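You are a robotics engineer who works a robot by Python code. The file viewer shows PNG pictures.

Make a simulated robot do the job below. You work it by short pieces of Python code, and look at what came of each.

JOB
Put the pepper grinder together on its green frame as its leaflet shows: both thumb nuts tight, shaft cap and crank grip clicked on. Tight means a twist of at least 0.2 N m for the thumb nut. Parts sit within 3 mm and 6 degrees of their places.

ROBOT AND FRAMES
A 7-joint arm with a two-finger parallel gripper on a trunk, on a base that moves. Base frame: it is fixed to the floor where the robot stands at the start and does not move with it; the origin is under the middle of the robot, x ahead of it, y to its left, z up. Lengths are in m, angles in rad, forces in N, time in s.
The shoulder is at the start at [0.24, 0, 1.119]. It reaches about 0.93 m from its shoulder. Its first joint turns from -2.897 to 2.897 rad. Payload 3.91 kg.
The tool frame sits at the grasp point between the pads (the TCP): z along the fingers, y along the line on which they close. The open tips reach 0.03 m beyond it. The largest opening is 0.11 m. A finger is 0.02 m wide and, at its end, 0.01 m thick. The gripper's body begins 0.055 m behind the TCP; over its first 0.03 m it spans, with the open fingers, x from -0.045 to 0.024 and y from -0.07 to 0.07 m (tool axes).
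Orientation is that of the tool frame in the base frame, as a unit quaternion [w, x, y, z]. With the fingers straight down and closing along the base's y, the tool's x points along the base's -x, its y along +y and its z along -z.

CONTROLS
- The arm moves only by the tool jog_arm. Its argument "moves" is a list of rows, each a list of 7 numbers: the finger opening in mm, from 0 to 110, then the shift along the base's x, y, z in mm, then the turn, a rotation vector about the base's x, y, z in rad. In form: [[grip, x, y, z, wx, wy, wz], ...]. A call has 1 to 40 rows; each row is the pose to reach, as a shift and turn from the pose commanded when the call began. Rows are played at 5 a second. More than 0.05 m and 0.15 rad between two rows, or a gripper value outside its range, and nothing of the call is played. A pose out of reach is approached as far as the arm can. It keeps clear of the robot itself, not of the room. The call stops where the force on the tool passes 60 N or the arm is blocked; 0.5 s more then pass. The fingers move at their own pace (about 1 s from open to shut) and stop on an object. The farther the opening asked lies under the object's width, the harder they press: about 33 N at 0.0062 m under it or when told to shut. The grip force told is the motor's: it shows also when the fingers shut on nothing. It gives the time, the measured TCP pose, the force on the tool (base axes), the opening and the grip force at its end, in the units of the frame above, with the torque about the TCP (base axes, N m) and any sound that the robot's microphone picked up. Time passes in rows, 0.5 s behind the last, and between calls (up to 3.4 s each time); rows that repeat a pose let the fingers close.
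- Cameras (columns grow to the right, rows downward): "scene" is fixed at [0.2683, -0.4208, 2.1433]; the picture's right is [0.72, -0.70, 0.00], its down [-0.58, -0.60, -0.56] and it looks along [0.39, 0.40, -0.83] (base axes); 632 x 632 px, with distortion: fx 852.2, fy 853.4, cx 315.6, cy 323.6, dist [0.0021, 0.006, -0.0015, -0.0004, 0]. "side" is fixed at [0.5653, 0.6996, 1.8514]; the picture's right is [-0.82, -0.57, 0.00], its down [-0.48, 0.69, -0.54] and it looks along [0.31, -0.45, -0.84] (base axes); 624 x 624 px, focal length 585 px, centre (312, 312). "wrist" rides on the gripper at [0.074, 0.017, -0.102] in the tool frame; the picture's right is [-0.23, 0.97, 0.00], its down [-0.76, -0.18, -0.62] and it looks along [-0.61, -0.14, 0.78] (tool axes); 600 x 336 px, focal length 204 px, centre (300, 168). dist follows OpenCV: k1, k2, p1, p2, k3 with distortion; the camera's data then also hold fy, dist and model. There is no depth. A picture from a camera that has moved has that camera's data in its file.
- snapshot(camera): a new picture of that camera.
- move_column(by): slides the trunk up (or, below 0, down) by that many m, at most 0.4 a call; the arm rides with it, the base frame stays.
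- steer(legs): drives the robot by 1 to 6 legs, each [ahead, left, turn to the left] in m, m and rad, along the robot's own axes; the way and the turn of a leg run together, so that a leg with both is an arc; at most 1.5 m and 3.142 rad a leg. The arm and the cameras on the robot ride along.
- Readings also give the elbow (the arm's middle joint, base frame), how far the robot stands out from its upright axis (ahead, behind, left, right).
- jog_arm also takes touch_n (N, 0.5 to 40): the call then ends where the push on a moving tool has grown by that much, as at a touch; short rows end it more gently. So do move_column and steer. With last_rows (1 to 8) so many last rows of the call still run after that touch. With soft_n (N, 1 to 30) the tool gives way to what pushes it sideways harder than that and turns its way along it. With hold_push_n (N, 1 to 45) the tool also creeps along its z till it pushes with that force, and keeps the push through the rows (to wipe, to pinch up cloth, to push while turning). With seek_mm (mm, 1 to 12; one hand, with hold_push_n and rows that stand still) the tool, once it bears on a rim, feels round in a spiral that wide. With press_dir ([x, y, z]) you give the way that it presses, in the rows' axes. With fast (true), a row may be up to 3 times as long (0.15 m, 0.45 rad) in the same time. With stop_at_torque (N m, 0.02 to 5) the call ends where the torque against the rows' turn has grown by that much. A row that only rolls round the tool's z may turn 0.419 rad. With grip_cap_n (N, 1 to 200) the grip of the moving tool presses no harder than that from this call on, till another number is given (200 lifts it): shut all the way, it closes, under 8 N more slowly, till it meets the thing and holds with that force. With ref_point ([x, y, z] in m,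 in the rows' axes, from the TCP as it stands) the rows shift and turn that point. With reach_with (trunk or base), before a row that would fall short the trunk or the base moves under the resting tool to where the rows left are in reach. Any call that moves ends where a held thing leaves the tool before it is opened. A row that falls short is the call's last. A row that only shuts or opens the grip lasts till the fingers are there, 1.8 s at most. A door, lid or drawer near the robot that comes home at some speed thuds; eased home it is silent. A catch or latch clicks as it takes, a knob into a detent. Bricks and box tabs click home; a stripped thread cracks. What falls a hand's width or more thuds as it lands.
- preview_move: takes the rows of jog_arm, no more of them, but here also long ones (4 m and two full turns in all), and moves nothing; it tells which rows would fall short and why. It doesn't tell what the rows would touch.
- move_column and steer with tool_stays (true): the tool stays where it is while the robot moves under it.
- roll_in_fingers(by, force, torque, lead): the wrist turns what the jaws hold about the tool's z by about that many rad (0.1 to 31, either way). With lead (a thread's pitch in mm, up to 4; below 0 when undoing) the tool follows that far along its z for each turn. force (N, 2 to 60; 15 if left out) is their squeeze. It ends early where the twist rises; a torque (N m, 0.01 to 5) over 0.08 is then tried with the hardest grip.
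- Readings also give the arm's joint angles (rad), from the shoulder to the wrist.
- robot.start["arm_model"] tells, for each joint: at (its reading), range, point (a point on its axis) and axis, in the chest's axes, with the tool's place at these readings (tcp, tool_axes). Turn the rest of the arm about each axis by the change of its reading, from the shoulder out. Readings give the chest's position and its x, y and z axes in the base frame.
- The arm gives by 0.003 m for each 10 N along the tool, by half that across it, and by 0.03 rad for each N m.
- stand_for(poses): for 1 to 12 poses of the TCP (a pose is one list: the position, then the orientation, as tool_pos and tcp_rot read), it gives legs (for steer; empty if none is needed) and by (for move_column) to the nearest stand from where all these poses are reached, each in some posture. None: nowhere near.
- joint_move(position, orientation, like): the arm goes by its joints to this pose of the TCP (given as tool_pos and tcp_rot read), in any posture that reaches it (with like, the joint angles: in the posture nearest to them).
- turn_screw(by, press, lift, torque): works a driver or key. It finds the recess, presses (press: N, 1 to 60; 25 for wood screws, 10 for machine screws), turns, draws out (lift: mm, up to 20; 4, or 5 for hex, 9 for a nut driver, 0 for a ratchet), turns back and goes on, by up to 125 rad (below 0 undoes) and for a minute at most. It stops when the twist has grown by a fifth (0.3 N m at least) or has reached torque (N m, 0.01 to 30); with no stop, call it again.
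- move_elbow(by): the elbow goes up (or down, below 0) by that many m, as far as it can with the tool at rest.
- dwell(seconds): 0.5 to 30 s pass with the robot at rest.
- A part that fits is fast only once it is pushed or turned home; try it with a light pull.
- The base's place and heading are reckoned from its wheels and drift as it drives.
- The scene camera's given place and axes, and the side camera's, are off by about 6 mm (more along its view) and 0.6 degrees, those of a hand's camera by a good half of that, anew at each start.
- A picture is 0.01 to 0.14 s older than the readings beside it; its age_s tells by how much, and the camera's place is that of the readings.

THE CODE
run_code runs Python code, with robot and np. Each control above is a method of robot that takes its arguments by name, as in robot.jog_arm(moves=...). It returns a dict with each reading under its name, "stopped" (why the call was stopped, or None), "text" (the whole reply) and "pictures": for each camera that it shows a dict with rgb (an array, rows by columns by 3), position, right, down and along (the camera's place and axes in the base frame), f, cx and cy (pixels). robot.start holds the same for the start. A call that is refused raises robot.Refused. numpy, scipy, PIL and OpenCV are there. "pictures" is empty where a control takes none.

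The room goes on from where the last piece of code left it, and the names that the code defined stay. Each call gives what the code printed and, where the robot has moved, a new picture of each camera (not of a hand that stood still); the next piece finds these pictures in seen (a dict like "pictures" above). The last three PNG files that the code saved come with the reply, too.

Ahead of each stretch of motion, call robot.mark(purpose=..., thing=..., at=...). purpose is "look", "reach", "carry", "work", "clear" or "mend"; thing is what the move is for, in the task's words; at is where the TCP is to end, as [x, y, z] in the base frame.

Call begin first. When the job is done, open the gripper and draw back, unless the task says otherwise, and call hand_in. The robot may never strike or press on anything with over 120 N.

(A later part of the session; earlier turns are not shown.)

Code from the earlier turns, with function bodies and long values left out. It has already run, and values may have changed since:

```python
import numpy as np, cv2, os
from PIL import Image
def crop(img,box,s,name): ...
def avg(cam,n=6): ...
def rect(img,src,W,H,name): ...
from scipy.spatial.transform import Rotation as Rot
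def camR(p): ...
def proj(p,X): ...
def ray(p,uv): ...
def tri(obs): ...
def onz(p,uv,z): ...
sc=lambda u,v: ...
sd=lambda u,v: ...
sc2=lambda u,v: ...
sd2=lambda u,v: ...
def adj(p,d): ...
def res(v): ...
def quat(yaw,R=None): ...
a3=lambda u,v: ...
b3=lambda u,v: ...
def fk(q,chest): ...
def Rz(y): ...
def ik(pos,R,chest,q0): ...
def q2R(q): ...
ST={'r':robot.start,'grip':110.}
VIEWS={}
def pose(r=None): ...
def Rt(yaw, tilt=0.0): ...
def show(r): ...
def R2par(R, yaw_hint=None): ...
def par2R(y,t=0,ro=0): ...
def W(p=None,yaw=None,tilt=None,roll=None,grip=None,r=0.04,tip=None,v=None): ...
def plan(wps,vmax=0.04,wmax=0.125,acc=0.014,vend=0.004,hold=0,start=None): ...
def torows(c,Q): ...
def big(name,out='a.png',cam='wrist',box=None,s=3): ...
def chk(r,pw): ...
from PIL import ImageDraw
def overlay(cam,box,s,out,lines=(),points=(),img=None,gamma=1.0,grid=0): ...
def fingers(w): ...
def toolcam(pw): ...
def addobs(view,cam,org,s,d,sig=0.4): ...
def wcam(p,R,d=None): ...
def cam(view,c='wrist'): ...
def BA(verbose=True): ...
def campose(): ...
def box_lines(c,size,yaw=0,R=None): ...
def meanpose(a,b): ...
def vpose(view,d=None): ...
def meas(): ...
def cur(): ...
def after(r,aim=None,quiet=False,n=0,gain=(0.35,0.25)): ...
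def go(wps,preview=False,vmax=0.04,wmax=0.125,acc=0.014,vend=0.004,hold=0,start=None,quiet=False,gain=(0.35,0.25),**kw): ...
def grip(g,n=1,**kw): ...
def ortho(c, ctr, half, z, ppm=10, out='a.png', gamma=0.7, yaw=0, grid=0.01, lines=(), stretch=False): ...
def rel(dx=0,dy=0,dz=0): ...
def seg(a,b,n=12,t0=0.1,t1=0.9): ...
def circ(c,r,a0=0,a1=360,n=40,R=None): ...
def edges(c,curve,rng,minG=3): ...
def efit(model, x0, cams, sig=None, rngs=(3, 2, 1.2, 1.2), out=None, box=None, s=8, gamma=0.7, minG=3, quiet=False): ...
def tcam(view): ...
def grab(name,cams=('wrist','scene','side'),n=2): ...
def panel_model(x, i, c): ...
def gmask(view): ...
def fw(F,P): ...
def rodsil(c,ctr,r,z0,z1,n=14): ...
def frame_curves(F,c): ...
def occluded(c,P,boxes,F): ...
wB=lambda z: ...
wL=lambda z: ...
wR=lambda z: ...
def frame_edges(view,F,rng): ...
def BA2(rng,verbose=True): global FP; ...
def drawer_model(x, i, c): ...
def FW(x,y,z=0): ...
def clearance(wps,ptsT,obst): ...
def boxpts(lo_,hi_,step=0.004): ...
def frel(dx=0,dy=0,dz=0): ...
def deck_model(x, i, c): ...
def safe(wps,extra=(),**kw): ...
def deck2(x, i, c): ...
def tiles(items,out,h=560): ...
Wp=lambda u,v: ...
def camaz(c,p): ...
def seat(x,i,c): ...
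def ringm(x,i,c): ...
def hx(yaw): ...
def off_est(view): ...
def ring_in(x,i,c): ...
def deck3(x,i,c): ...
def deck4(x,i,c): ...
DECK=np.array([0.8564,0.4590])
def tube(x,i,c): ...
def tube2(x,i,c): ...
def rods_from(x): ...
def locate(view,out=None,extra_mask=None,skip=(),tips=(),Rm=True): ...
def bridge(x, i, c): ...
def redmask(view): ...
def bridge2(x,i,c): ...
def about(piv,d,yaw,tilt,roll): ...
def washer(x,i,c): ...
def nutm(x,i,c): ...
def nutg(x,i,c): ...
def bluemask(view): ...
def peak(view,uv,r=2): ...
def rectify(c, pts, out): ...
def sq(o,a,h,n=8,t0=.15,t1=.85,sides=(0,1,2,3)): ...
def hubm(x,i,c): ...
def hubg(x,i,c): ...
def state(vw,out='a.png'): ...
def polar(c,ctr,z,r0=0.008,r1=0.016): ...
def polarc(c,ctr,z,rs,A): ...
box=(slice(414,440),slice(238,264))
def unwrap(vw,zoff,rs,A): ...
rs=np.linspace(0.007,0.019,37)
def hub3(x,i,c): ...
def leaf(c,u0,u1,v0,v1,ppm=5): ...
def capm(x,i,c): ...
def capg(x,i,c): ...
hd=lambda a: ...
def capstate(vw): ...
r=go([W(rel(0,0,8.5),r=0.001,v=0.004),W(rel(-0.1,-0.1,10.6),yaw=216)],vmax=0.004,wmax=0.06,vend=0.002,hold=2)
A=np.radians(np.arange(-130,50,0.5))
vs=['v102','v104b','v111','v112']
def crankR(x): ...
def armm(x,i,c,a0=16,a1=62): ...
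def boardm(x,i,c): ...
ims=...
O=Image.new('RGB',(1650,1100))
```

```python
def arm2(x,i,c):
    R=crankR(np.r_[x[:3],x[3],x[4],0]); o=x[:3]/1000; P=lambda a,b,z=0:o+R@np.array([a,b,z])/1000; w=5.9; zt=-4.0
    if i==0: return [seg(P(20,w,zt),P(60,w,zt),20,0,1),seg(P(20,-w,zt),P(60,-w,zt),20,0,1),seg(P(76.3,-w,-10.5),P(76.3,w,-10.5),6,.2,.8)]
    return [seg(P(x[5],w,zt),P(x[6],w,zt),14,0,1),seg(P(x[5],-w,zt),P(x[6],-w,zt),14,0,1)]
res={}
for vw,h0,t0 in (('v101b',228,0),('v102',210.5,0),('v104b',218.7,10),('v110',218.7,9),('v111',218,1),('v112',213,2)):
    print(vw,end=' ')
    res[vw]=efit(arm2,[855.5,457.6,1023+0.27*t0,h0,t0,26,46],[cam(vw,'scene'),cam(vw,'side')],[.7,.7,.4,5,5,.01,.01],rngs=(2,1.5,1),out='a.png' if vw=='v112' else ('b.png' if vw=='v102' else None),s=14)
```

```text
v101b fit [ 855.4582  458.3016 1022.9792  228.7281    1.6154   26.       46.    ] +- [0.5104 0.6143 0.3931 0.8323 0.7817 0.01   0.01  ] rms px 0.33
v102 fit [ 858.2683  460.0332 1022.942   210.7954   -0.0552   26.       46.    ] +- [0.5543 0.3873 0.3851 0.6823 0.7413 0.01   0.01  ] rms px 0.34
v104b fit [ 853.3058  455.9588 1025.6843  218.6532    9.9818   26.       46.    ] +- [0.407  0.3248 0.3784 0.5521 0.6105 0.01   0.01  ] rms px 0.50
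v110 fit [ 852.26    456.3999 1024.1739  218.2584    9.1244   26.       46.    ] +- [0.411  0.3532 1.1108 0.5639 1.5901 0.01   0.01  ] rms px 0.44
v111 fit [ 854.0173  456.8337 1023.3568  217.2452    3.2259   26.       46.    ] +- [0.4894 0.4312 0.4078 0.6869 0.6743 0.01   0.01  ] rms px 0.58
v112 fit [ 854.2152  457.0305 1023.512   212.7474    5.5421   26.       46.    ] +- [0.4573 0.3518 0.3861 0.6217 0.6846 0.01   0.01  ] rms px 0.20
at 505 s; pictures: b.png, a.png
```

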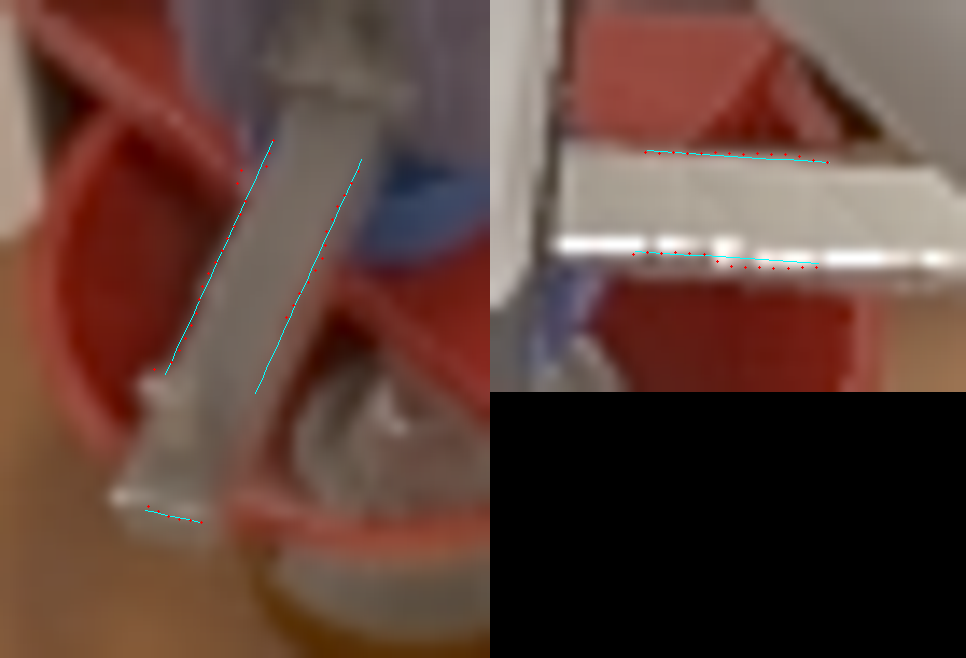

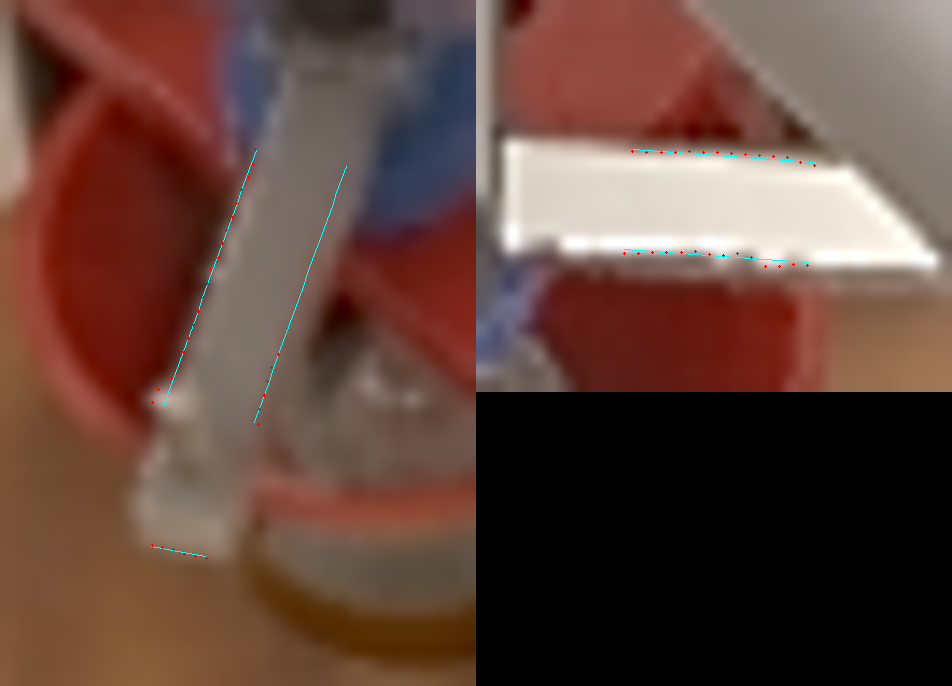

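```python
r=go([W(rel(0.1,0.0,0),yaw=224.2,r=0.002),W(rel(0.3,0.0,-2.3))],vmax=0.004,wmax=0.06,vend=0.002,hold=1)
robot.mark(purpose='clear',thing='shaft cap',at=list(rel(0,0,50)))
r=grip(28,1)
xd=capstate('v113')
res['v113']=efit(arm2,[855.5,457.6,1023.5,217,3.5,26,46],[cam('v113','scene'),cam('v113','side')],[.7,.7,.4,5,5,.01,.01],rngs=(2,1.5,1),out='b.png',s=14)
t=tcam('v113')
xc=efit(capm,np.r_[hd(224)*1.7,-23.2,8.2,4.4,5.5,11.6],[t],[2,2,1.5,.05,.2,.3,.1],rngs=(2,1.5,1))
```

```text
t 505.6 stop None | tcp [0.8576 0.4586 1.0589] tip [0.8578 0.4587 1.0289] yaw -135.95 z [ 0.0056  0.0023 -1.    ] 
   F [0.5, 0.0, 2.5] T [-0.01, 0.01, -0.05] w 0.0157 gf 33.2 q [-1.674, 1.782, 1.37, 1.796, 1.321, 1.71, -0.932]
    ["joints allow a turn about the tool's z of: [3.84, -1.92]"]
    meas [  0.8565   0.4585   1.0591 224.0432   0.302   -0.1581] err mm [-0.37  0.07  0.5 ] deg [-0.16  0.03 -0.04] rd-m [ 1.1  0.1 -0.2] 4 rows
t 506.4 stop None | tcp [0.8562 0.4586 1.059 ] tip [0.8564 0.4587 1.029 ] yaw -135.95 z [ 0.0056  0.0023 -1.    ] 
   F [-0.3, -0.2, -0.9] T [0.0, 0.03, 0.0] w 0.0279 gf 0.1 q [-1.676, 1.78, 1.372, 1.798, 1.321, 1.709, -0.934]
    ['mean force: [0.19, -0.1, 0.84]', "joints allow a turn about the tool's z of: [3.84, -1.92]"]
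    meas [  0.8564   0.4582   1.0584 224.0261   0.3278  -0.124 ] err mm [-0.31 -0.21 -0.35] deg [-0.13  0.05  0.01] rd-m [-0.2  0.4  0.6] 0 rows
fit [   0.0792   -0.0855 -136.0899   -0.7332] +- [0.0775 0.0817 0.2331 0.1147] rms px 0.36
nominal shaft [-0.7019 -0.9403] tip z -27.08993556727677 hub top if level -36.389935567276765
fit [ 853.4906  456.6429 1023.3773  215.973     4.9181   26.       46.    ] +- [0.4259 0.3193 0.4201 0.5283 0.6621 0.01   0.01  ] rms px 0.45
fit [ -1.4432  -1.4959 -21.0388   8.1949   4.3052   5.9737  11.6545] +- [0.5161 0.3105 1.0307 0.049  0.1313 0.3515 0.1435] rms px 0.40
at 506 s; pictures: scene, wrist, side, a.png, b.png
```

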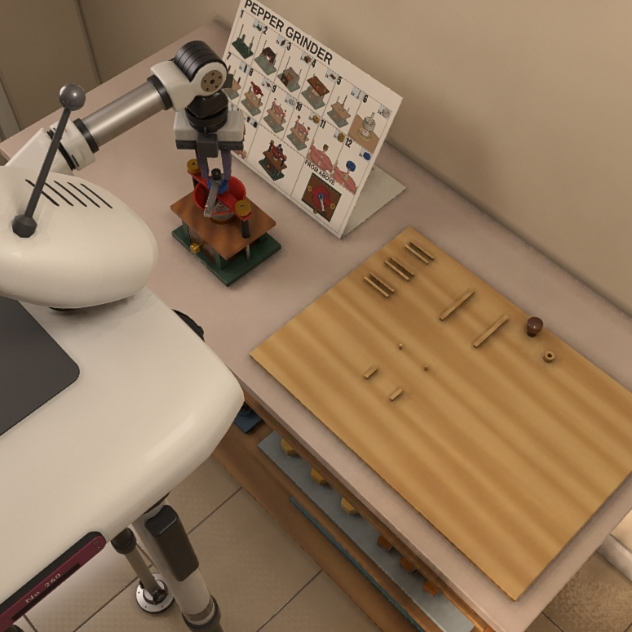

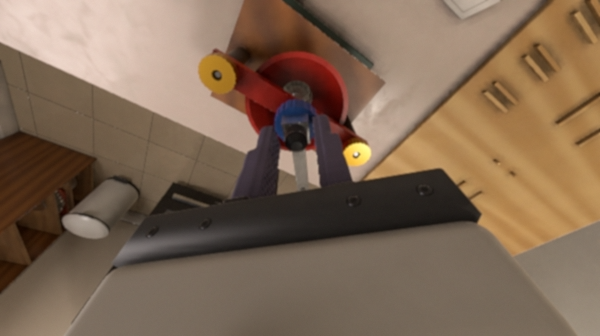

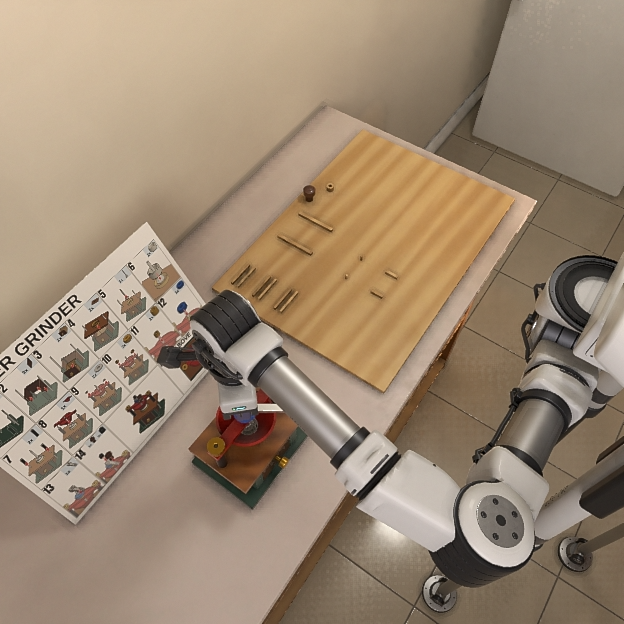

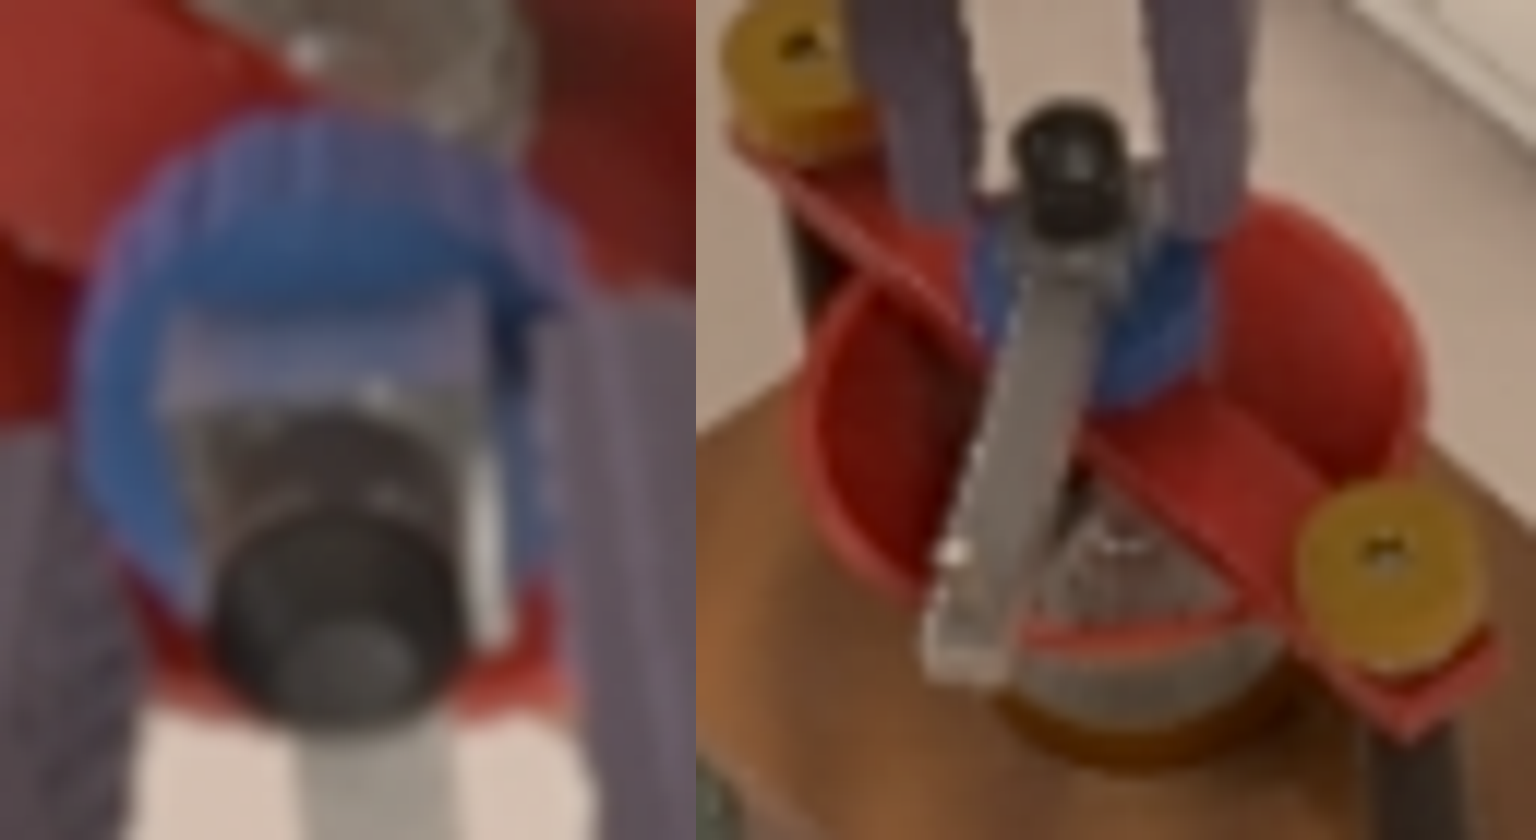

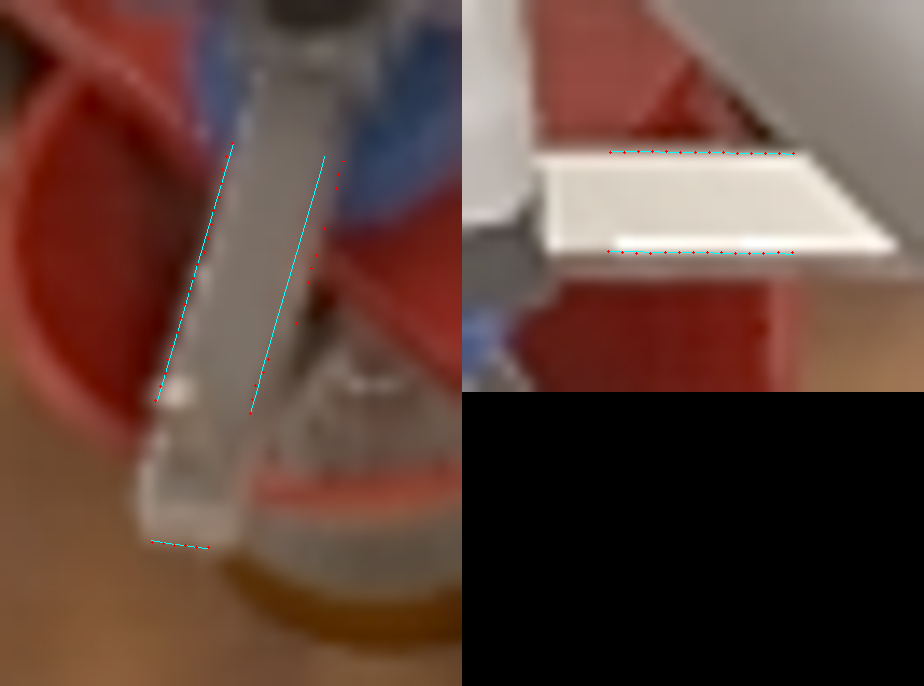

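```python
G=np.array([1.1106,-0.0858])
def sideview(c,ctr,ppm=10,half=0.025,z0=0.845,z1=0.895):
    az=np.radians(camaz(c,np.r_[ctr,0])); e=np.array([-np.sin(az),np.cos(az),0])
    U,Z=np.meshgrid(np.arange(-half,half,0.001/ppm),np.arange(z1,z0,-0.001/ppm)); P=np.r_[ctr,0]+U.reshape(-1,1)*e+Z.reshape(-1,1)*np.array([0,0,1])
    uv=(proj(c,P)-0.5).astype(np.float32); im=cv2.remap(c['rgb'],uv[:,0].reshape(U.shape),uv[:,1].reshape(U.shape),cv2.INTER_CUBIC)
    return Image.fromarray((255*(im/255.)**0.7).astype(np.uint8))
ims=[]
for c in (cam('v78'),cam('v80'),cam('v97'),cam('v98'),cam('v57'),cam('v59'),cam('v113','scene'),cam('v113','side')):
    uv=proj(c,np.array([[G[0],G[1],0.868]]))[0]; h=40 if c['f']<300 else 20
    ims.append(overlay(c,(int(uv[0]-h),int(uv[1]-h),int(uv[0]+h),int(uv[1]+h)),200//h,None,gamma=0.7))
O=Image.new('RGB',(1600,800))
for k,I in enumerate(ims): O.paste(I,((k%4)*400,(k//4)*400))
O.save('a.png')
```

```text
at 506 s; pictures: a.png
```

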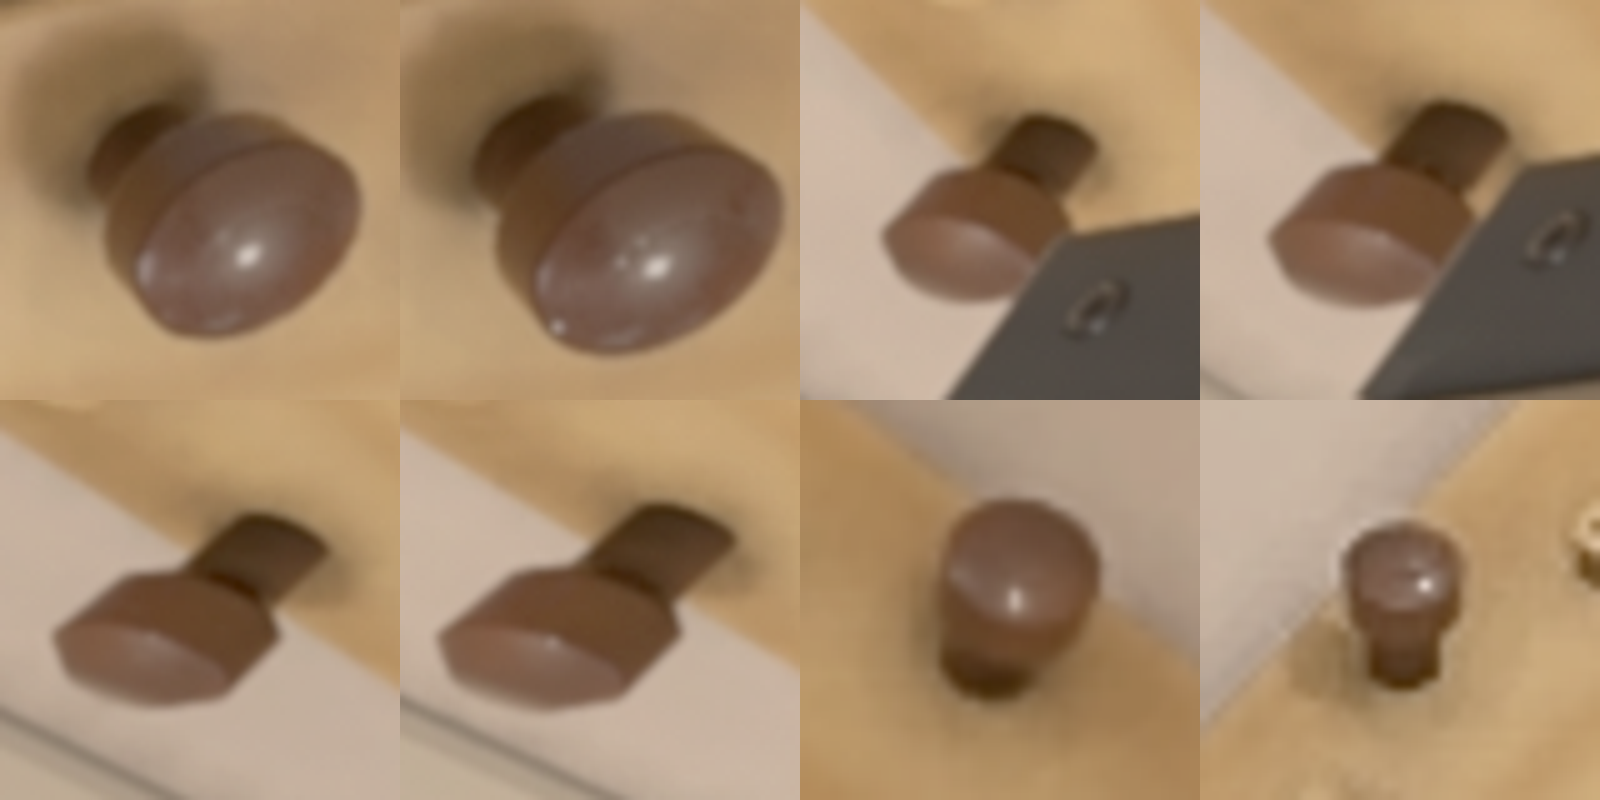

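```python
def gripm(x,i,c):
    o=x[:3]/1000; az=camaz(c,o)
    return [circ(o,x[3]/1000,az-75,az+75,20),circ(o-[0,0,x[4]/1000],x[3]/1000,az-65,az+65,20),circ(o-[0,0,x[6]/1000],x[5]/1000,az-55,az+55,12)]+rodsil(c,o,x[3]/1000,o[2]-x[4]/1000*0.85,o[2]-0.002,6)
for z0,h0 in ((884,12),(882,11)):
    xq=efit(gripm,[1110.6,-85.8,z0,13.5,h0,8,z0-849.6],[cam('v78'),cam('v80'),cam('v57'),cam('v59'),cam('v113','side')],[2,2,3,1,3,1,3],rngs=(4,3,2,1.5,1),out='a.png',s=6)
```

```text
fit [1109.9488  -85.247   882.0325   13.596    12.2532    9.1709   31.2391] +- [0.0646 0.0499 0.0812 0.0447 0.1144 0.1604 0.1825] rms px 0.42
fit [1109.9403  -85.2479  882.0309   13.6012   12.242     9.1938   31.2011] +- [0.0642 0.0494 0.0808 0.0443 0.1137 0.1614 0.1844] rms px 0.42
at 506 s; pictures: a.png
```

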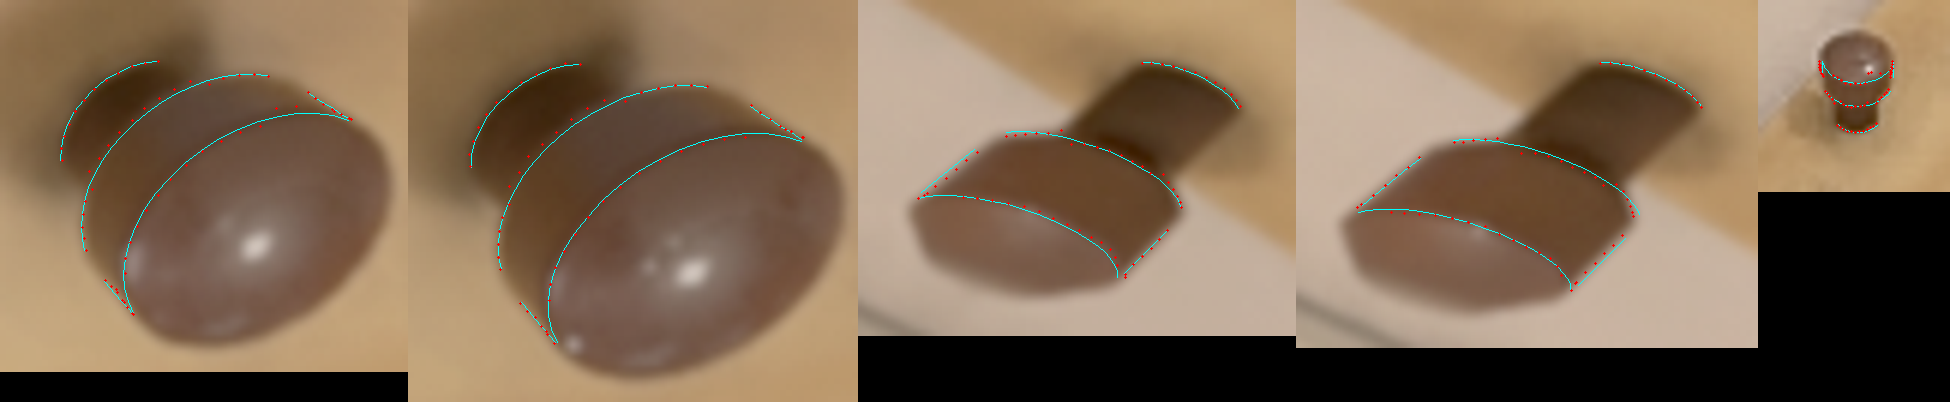

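```python
G=xq[:2]/1000
robot.mark(purpose='reach',thing='crank grip',at=[G[0],G[1],0.8985])
c=cur()
wps=[W([c[0],c[1],1.115],r=0.03),W([0.90,0.29,1.115],grip=40,tilt=0,roll=0,yaw=216,r=0.10),W([G[0],G[1],1.0],r=0.05),W([G[0],G[1],0.93],r=0.005,v=0.02),W([G[0],G[1],0.8985],v=0.01)]
r=safe(wps,vmax=0.045,vend=0.003)
v=grab('v114',n=5); print(r['elbow'])
t=tcam('v114')
def gripw(x,i,c):
    o=x[:3]/1000; az=camaz(c,o)
    return [circ(o,x[3]/1000,az-80,az+80,20),circ(o,x[3]/1000,az+100,az+260,20),circ(o-[0,0,x[4]/1000],x[3]/1000,az-55,az+55,16),circ(o-[0,0,x[6]/1000],x[5]/1000,az-40,az+40,10)]
xw=efit(gripw,[0,0,882-cur()[2]*1000,13.6,12.2,9,32],[t],[2,2,.7,.1,.3,.3,.5],rngs=(3,2,1.5,1),out='a.png',s=12)
```

```text
t 511.5 stop None | tcp [ 1.1111 -0.0856  0.8992] tip [ 1.111  -0.0859  0.8692] yaw -144.00 z [-0.0032 -0.0095 -0.9999] 
   F [0.2, 0.0, 0.3] T [0.0, -0.01, -0.01] w 0.0399 gf 0.0 q [-0.215, 1.667, 1.778, 1.127, 1.386, 1.422, -1.52]
    ["joints allow a turn about the tool's z of: [4.538, -1.396]"]
    meas [  1.1107  -0.0859   0.899  216.0362  -0.4569  -0.259 ] err mm [ 0.71 -0.62  0.46] deg [ 0.04 -0.46 -0.26] rd-m [0.4 0.3 0.2] 23 rows
[0.8608, 0.1718, 1.1495]
fit [ -0.2467  -0.6343 -17.2418  13.5654  12.1011   8.6455  31.7423] +- [0.6019 0.2541 0.9927 0.1047 0.3303 0.3744 0.7201] rms px 0.39
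at 511 s; pictures: scene, wrist, side, a.png
```

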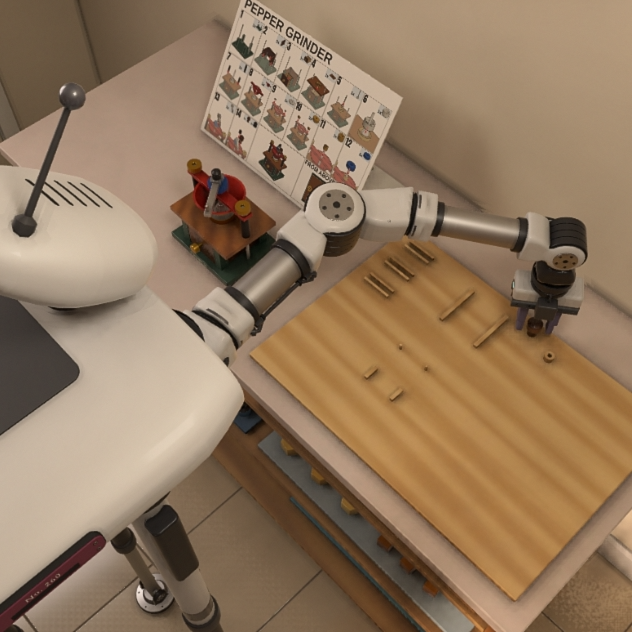

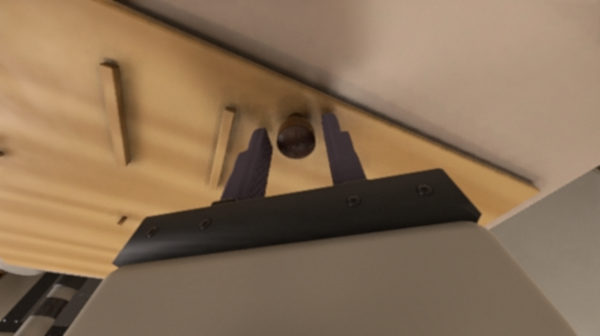

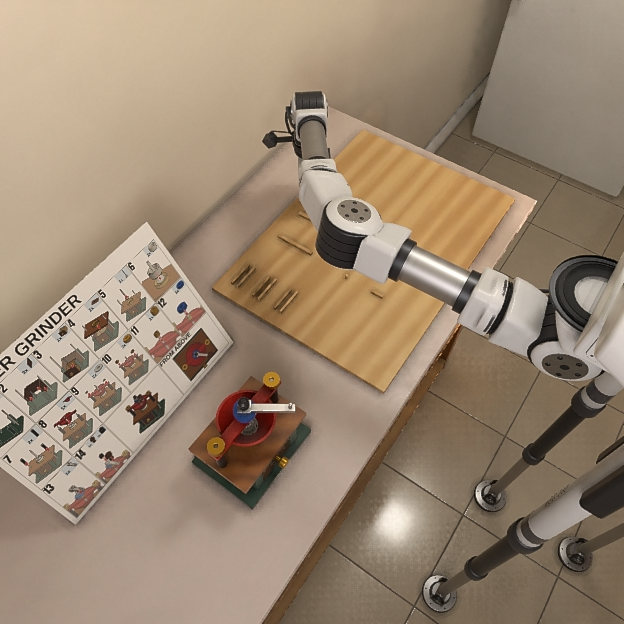

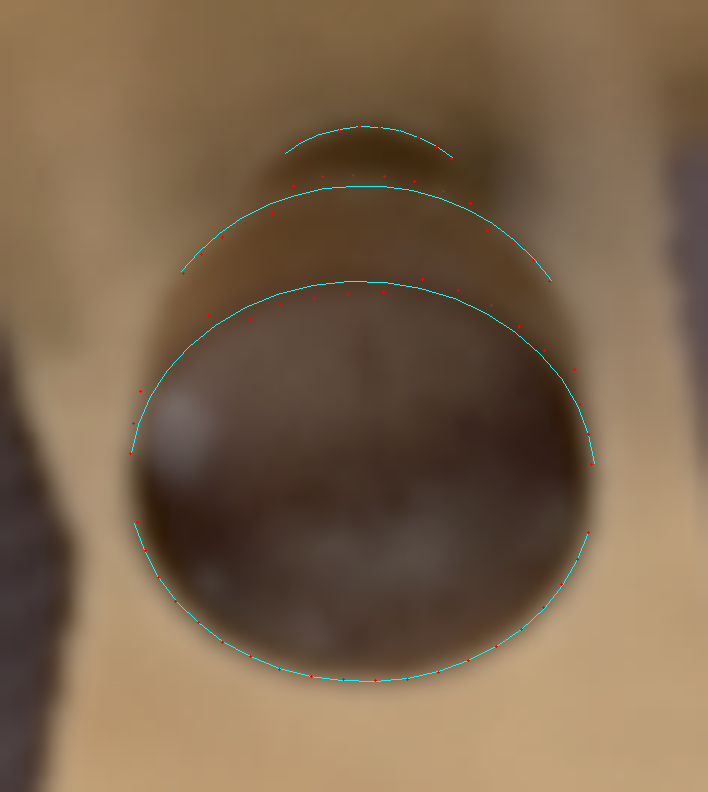

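```python
ST['est'][4]=-0.35; ST['est'][5]=-0.2
r=go([W(rel(0,-0.3,0),tilt=0,roll=0,grip=0)],vmax=0.004,hold=5)
v=grab('v115',n=6)
t=tcam('v115')
def gripg(x,i,c):
    o=x[:3]/1000; az=camaz(c,o)
    return [circ(o,x[3]/1000,az-45,az+45,14),circ(o,x[3]/1000,az+135,az+225,14),circ(o-[0,0,x[4]/1000],x[3]/1000,az-45,az+45,14),circ(o-[0,0,x[6]/1000],x[5]/1000,az-40,az+40,10)]
xw=efit(gripg,[0,0,882-cur()[2]*1000,13.6,12.2,8.8,32.3],[t],[2,2,.3,.05,.3,.3,.2],rngs=(2,1.5,1),out='a.png',s=12)
# crank as it stands now, seen by both fixed cameras
def arm3(x,i,c):
    R=crankR(np.r_[x[:5],0]); o=x[:3]/1000; P=lambda a,b,z=0:o+R@np.array([a,b,z])/1000; w=5.9; zt=-4.0
    if i==0: return [seg(P(16,w,zt),P(60,w,zt),20,0,1),seg(P(16,-w,zt),P(60,-w,zt),20,0,1),seg(P(76.3,-w,-10.5),P(76.3,w,-10.5),6,.2,.8)]
    return [seg(P(14,w,zt),P(62,w,zt),24,0,1),seg(P(14,-w,zt),P(62,-w,zt),24,0,1),seg(P(76.3,-w,zt),P(76.3,w,zt),6,.2,.8)]
for vw,h0,t0 in (('v105',218.7,10),('v115',216,4.7)):
    res[vw]=efit(arm3,[854,457,1023+0.27*t0,h0,t0],[cam(vw,'scene'),cam(vw,'side')],[1,1,.4,5,5],rngs=(2,1.5,1),out='b.png',s=14)
```

```text
t 512.8 stop None | tcp [ 1.1109 -0.0857  0.899 ] tip [ 1.111  -0.0857  0.869 ] yaw -143.89 z [ 0.0025 -0.0013 -1.    ] 
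   F [0.4, 1.0, -0.1] T [0.01, -0.01, -0.02] w 0.0265 gf 32.6 q [-0.215, 1.669, 1.782, 1.134, 1.393, 1.419, -1.527]
    ['mean force: [0.18, 0.0, 0.31]', "joints allow a turn about the tool's z of: [4.538, -1.396]"]
    meas [  1.1101  -0.085    0.8986 216.0321   0.1104  -0.1502] err mm [-0.11  0.75 -0.08] deg [ 0.02  0.11 -0.15] rd-m [ 0.8 -0.7  0.4] 6 rows
fit [ -0.0216  -0.2223 -16.6206  13.8382  12.0526   7.8941  32.2792] +- [0.1917 0.14   0.2991 0.0827 0.3062 0.1469 0.2027] rms px 0.37
fit [ 853.1135  455.799  1025.5091  218.5093    9.9954] +- [0.2441 0.187  0.4039 0.326  0.5344] rms px 0.35
fit [ 853.6616  456.9849 1022.9381  216.518     4.7305] +- [0.2277 0.1998 0.5441 0.3361 0.6933] rms px 0.41
at 513 s; pictures: scene, wrist, side, a.png, b.png
```

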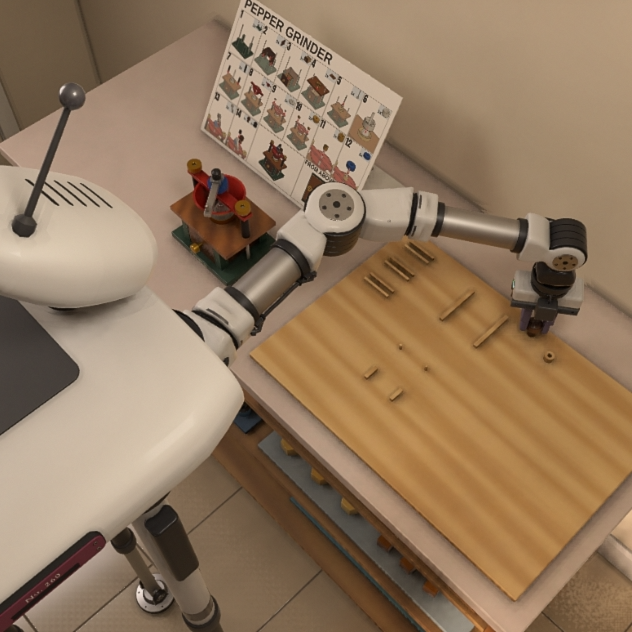

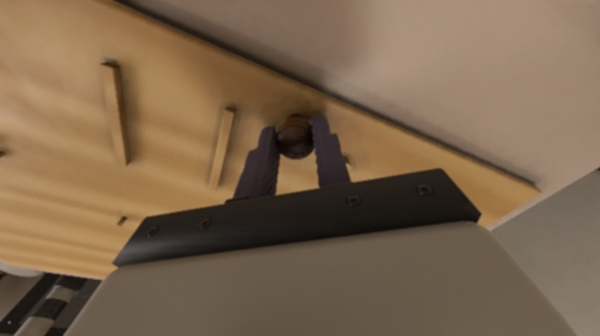

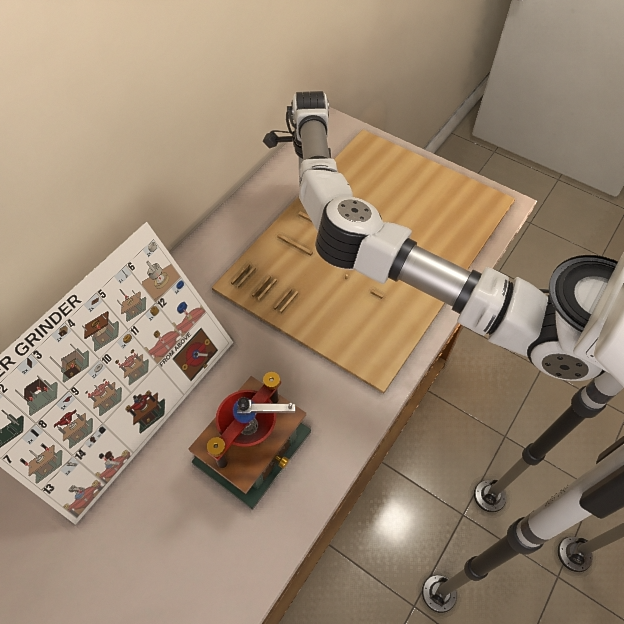

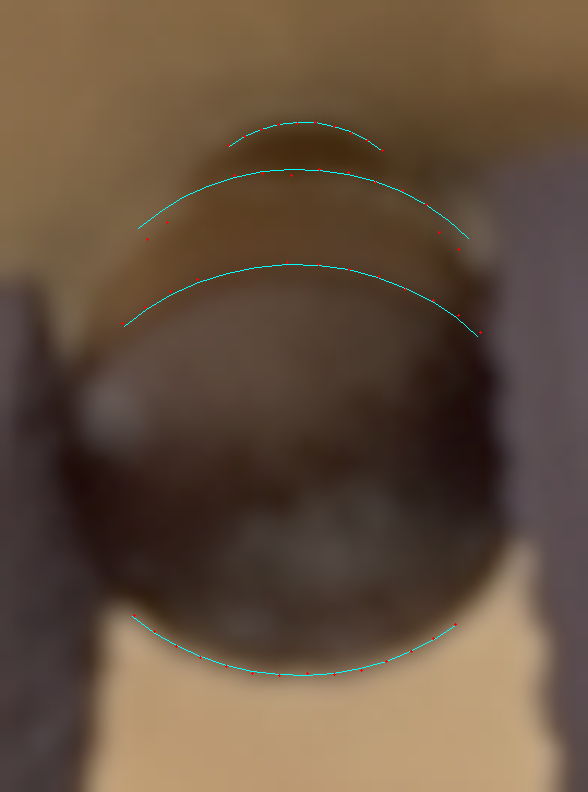

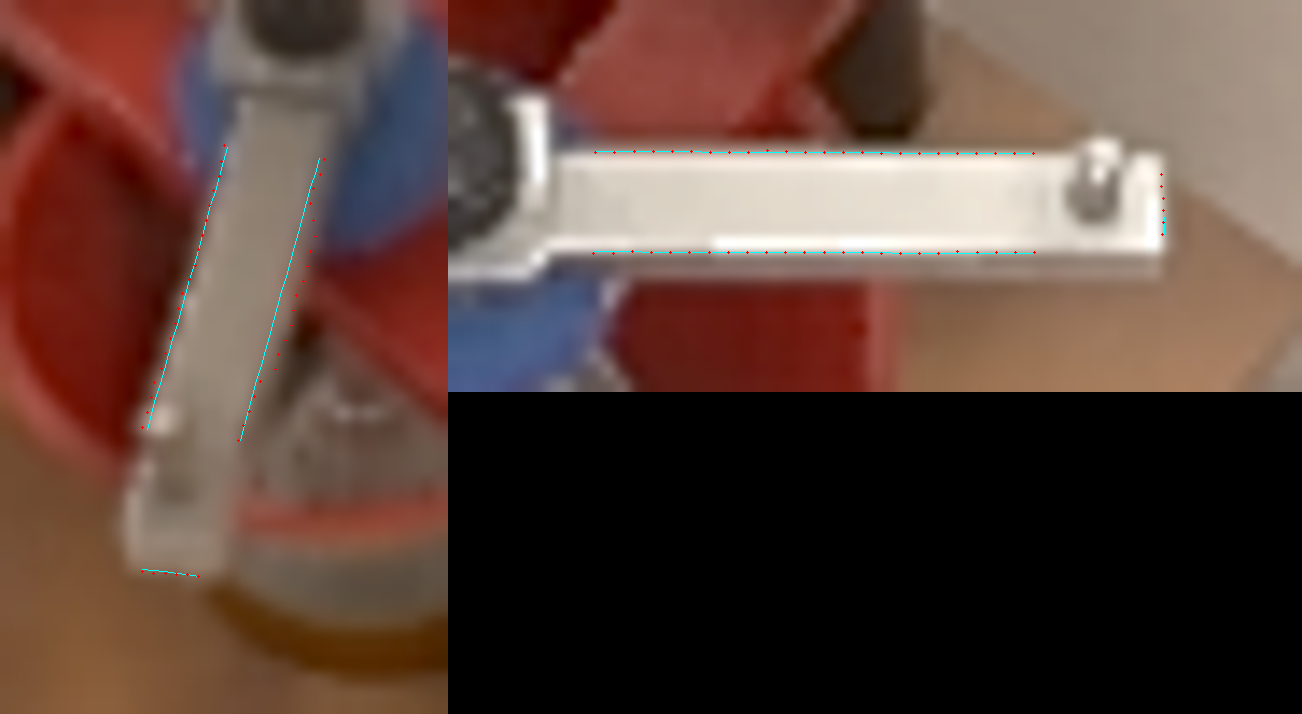

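```python
xk=res['v115']; Rk=crankR(np.r_[xk[:5],0]); PIN=(xk[:3]+Rk@np.array([70,0,5.8]))/1000; PIN[2]+=0.0005; print(PIN)
Rg=par2R(216.5,7,0); print(Rg[:,2],-Rk[:,2])
tgt=PIN-Rg[:,2]*(0.049+0.028)-np.r_[hd(216.5)*0.0006,0]
robot.mark(purpose='carry',thing='crank grip',at=list(PIN-Rg[:,2]*0.040))
wps=[W(rel(0,0,70),r=0.05),W([0.87,0.24,1.125],r=0.10),W(tgt-Rg[:,2]*0.028,yaw=216.5,tilt=7,roll=0,r=0.025),W(tgt)]
r=safe(wps,extra=[W(tgt+Rg[:,2]*0.05)],vmax=0.04,vend=0.003)
v=grab('v116',n=8); print(r['elbow'])
t=tcam('v116')
xd=locate('v116','b.png',extra_mask=redmask('v116')|bluemask('v116'))
overlay(t,(262,20,332,165),8,'a.png',gamma=0.7)
overlay(t,(277,88,317,128),24,'c.png',gamma=0.7)
```

```text
[0.7972 0.4152 1.0234]
[ 0.098   0.0725 -0.9925] [ 0.0663  0.0491 -0.9966]
t 517.4 stop None | tcp [0.789  0.4103 1.0986] tip [0.792  0.4126 1.0688] yaw -143.56 z [ 0.1006  0.0772 -0.9919] 
   F [-0.1, -0.1, -0.2] T [0.01, -0.03, -0.03] w 0.0265 gf 32.7 q [-1.881, 1.799, 1.185, 2.107, 1.274, 1.7, -0.93]
    ["joints allow a turn about the tool's z of: [4.014, -1.047]"]
    meas [  0.7887   0.4098   1.0996 216.3773   7.1885   0.1097] err mm [-1.43 -0.18 -0.29] deg [-0.12  0.19  0.11] rd-m [ 0.3  0.5 -1. ] 21 rows
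[0.4261, 0.4705, 1.2163]
fit [  66.3194   48.608  -177.3501   -0.8394] +- [0.1045 0.0741 0.2661 0.073 ] rms px 0.19
at 517 s; pictures: scene, wrist, side, b.png, a.png, c.png
```

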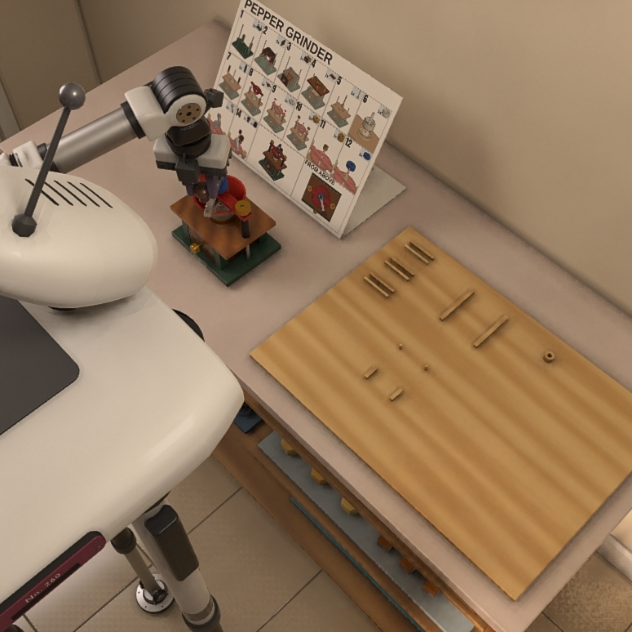

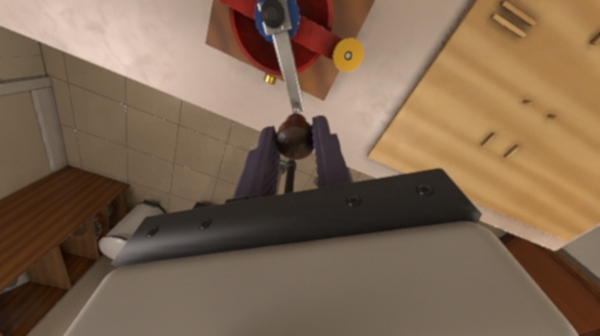

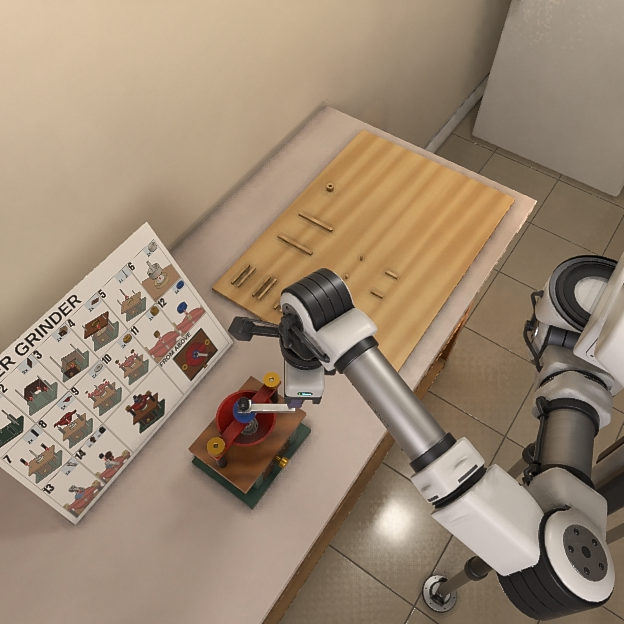

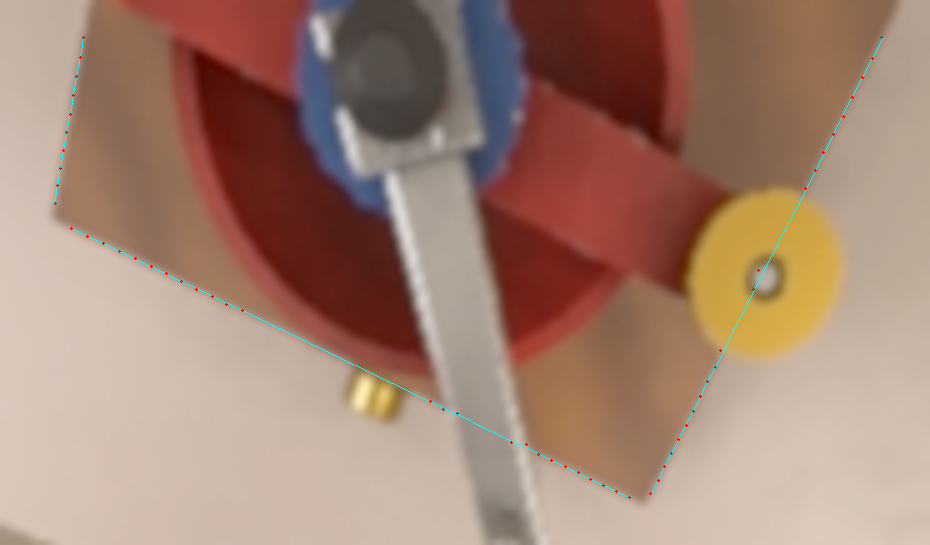

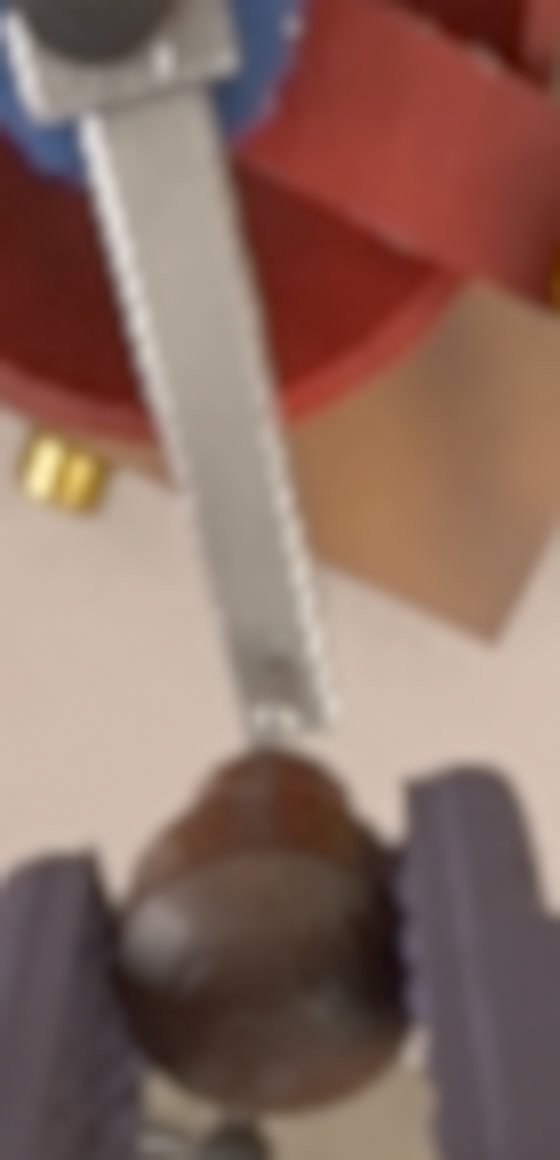

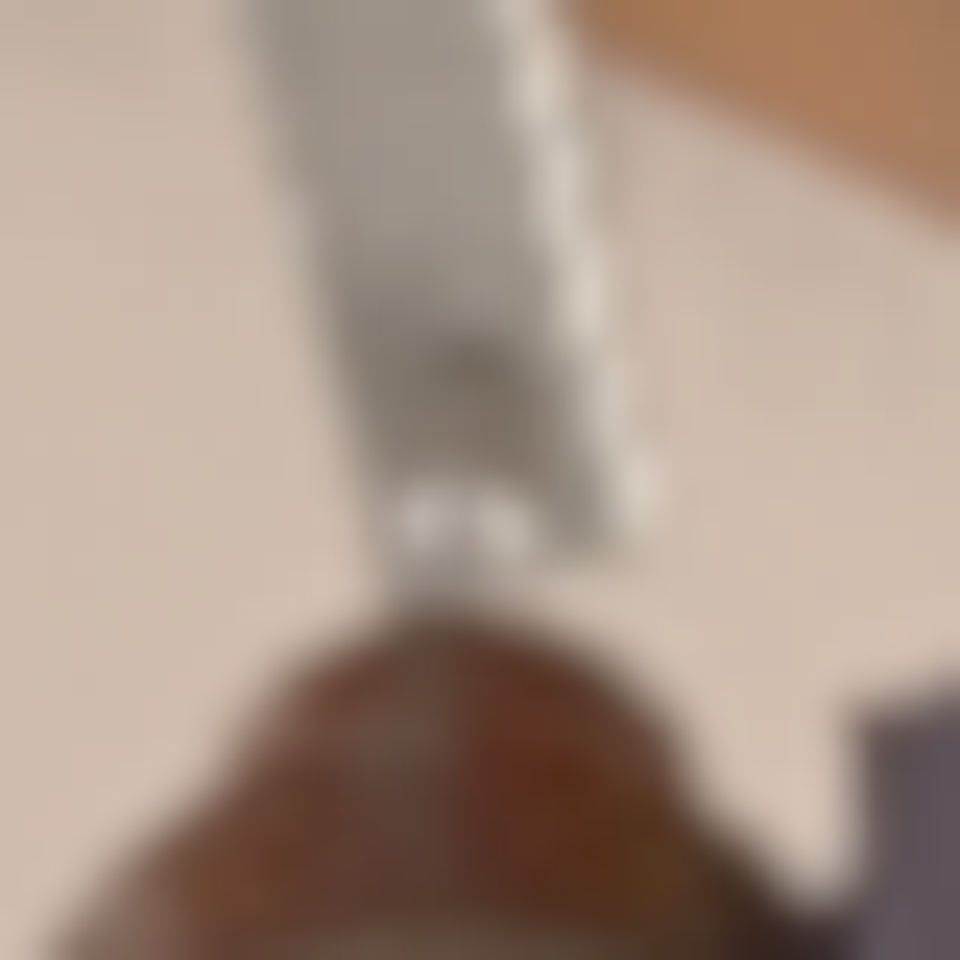

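```python
t=tcam('v116'); Re=VIEWS['v116']['Re']
def crankw(x,i,c):
    R=crankR(np.r_[x[:5],0]); o=x[:3]/1000; P=lambda a,b,z=0:o+R@np.array([a,b,z])/1000; w=x[5]; zt=-x[6]; h=10.4
    return [seg(P(14,w,zt),P(x[7],w,zt),24,0,1),seg(P(14,-w,zt),P(x[7],-w,zt),24,0,1),seg(P(h,-h),P(h,h),10,.1,.9),seg(P(-4,-h),P(h,-h),8,.1,.9),seg(P(-4,h),P(h,h),8,.1,.9)]
T0=np.r_[DECK,0.9227]*1000-xd[:3]; print('TCP by deck',T0)
xk=efit(crankw,np.r_[res['v115'][:3]+[0,0,0.7]-T0,216.5,4.7,5.9,4,64],[t],[2,2,.5,2,.7,.3,.5,.01],rngs=(2,1.5,1),out='a.png',s=9)
Rk=crankR(np.r_[xk[:5],0]); pin_m=xk[:3]+Rk@np.array([70,0,5.8]); print('pin by model',pin_m, 'hub abs',xk[:3]+T0)
pin_p=onz(t,(277+465/24,88+540/24),pin_m[2]/1000)*1000; print('pin by picture',pin_p)
base_p=onz(t,(277+470/24,88+335/24),(pin_m[2]-9.8)/1000)*1000; print('near edge of its foot',base_p,'-> top',base_p[:2]+hd(216.5)*(2.5+0.8))
Rl=Re@par2R(216.5,0,0).T
def gript(x,i,c,Rl=Rl):
    o=np.array([x[0],x[1],0])/1000; az=36.5-13; f=lambda P:P@Rl.T
    return [f(circ(o+[0,0,-0.0166],x[2]/1000,az-45,az+45,14)),f(circ(o+[0,0,-0.0166],x[2]/1000,az+135,az+225,14)),f(circ(o+[0,0,-0.049],x[3]/1000,az-60,az+60,16))]+[f(seg(o+np.r_[hd(az+s*90)*x[3]/1000,-0.048],o+np.r_[hd(az+s*90)*x[3]/1000,-0.042],4)) for s in(1,-1)]
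xg=efit(gript,np.r_[hd(216.5)*0.6,13.6,8.8],[t],[2,2,.2,.5],rngs=(1.5,1),out='b.png',s=14)
bot=Rl@np.r_[xg[:2],-49.0]; print('grip bottom',bot)
ax=Re[:,2]
for nm,p in (('model',pin_m),('picture',pin_p)):
    d=p-bot; along=d@ax; lat=d-along*ax; print(nm,'gap',along,'offset',lat,'radial',lat[:2]@hd(216.5),'tangential',lat[:2]@hd(306.5))
```

```text
TCP by deck [ 790.0806  410.392  1100.0501]
fit [ 63.9175  46.4752 -72.869  216.2661   4.8594   6.4602   4.1323  64.    ] +- [0.0914 0.1609 1.4595 0.1843 0.7522 0.0813 0.5234 0.01  ] rms px 0.52
pin by model [  7.2848   4.9259 -73.0196] hub abs [ 853.9982  456.8672 1027.181 ]
pin by picture [  6.8142   5.2562 -73.0196]
near edge of its foot [ 11.547    7.4847 -82.8196] -> top [8.8943 5.5218]
fit [-0.6898 -0.488  13.3423  8.2535] +- [0.0849 0.0919 0.0648 0.0982] rms px 0.24
grip bottom [  4.1355   3.1083 -48.7335]
model gap 24.545751064399028 offset [0.7346 0.0182 0.0742] radial -0.6013114147480102 tangential 0.4223524285851995
picture gap 24.523670729701855 offset [0.2662 0.3501 0.0522] radial -0.42220990337202274 tangential -0.12311438744524962
at 517 s; pictures: a.png, b.png
```

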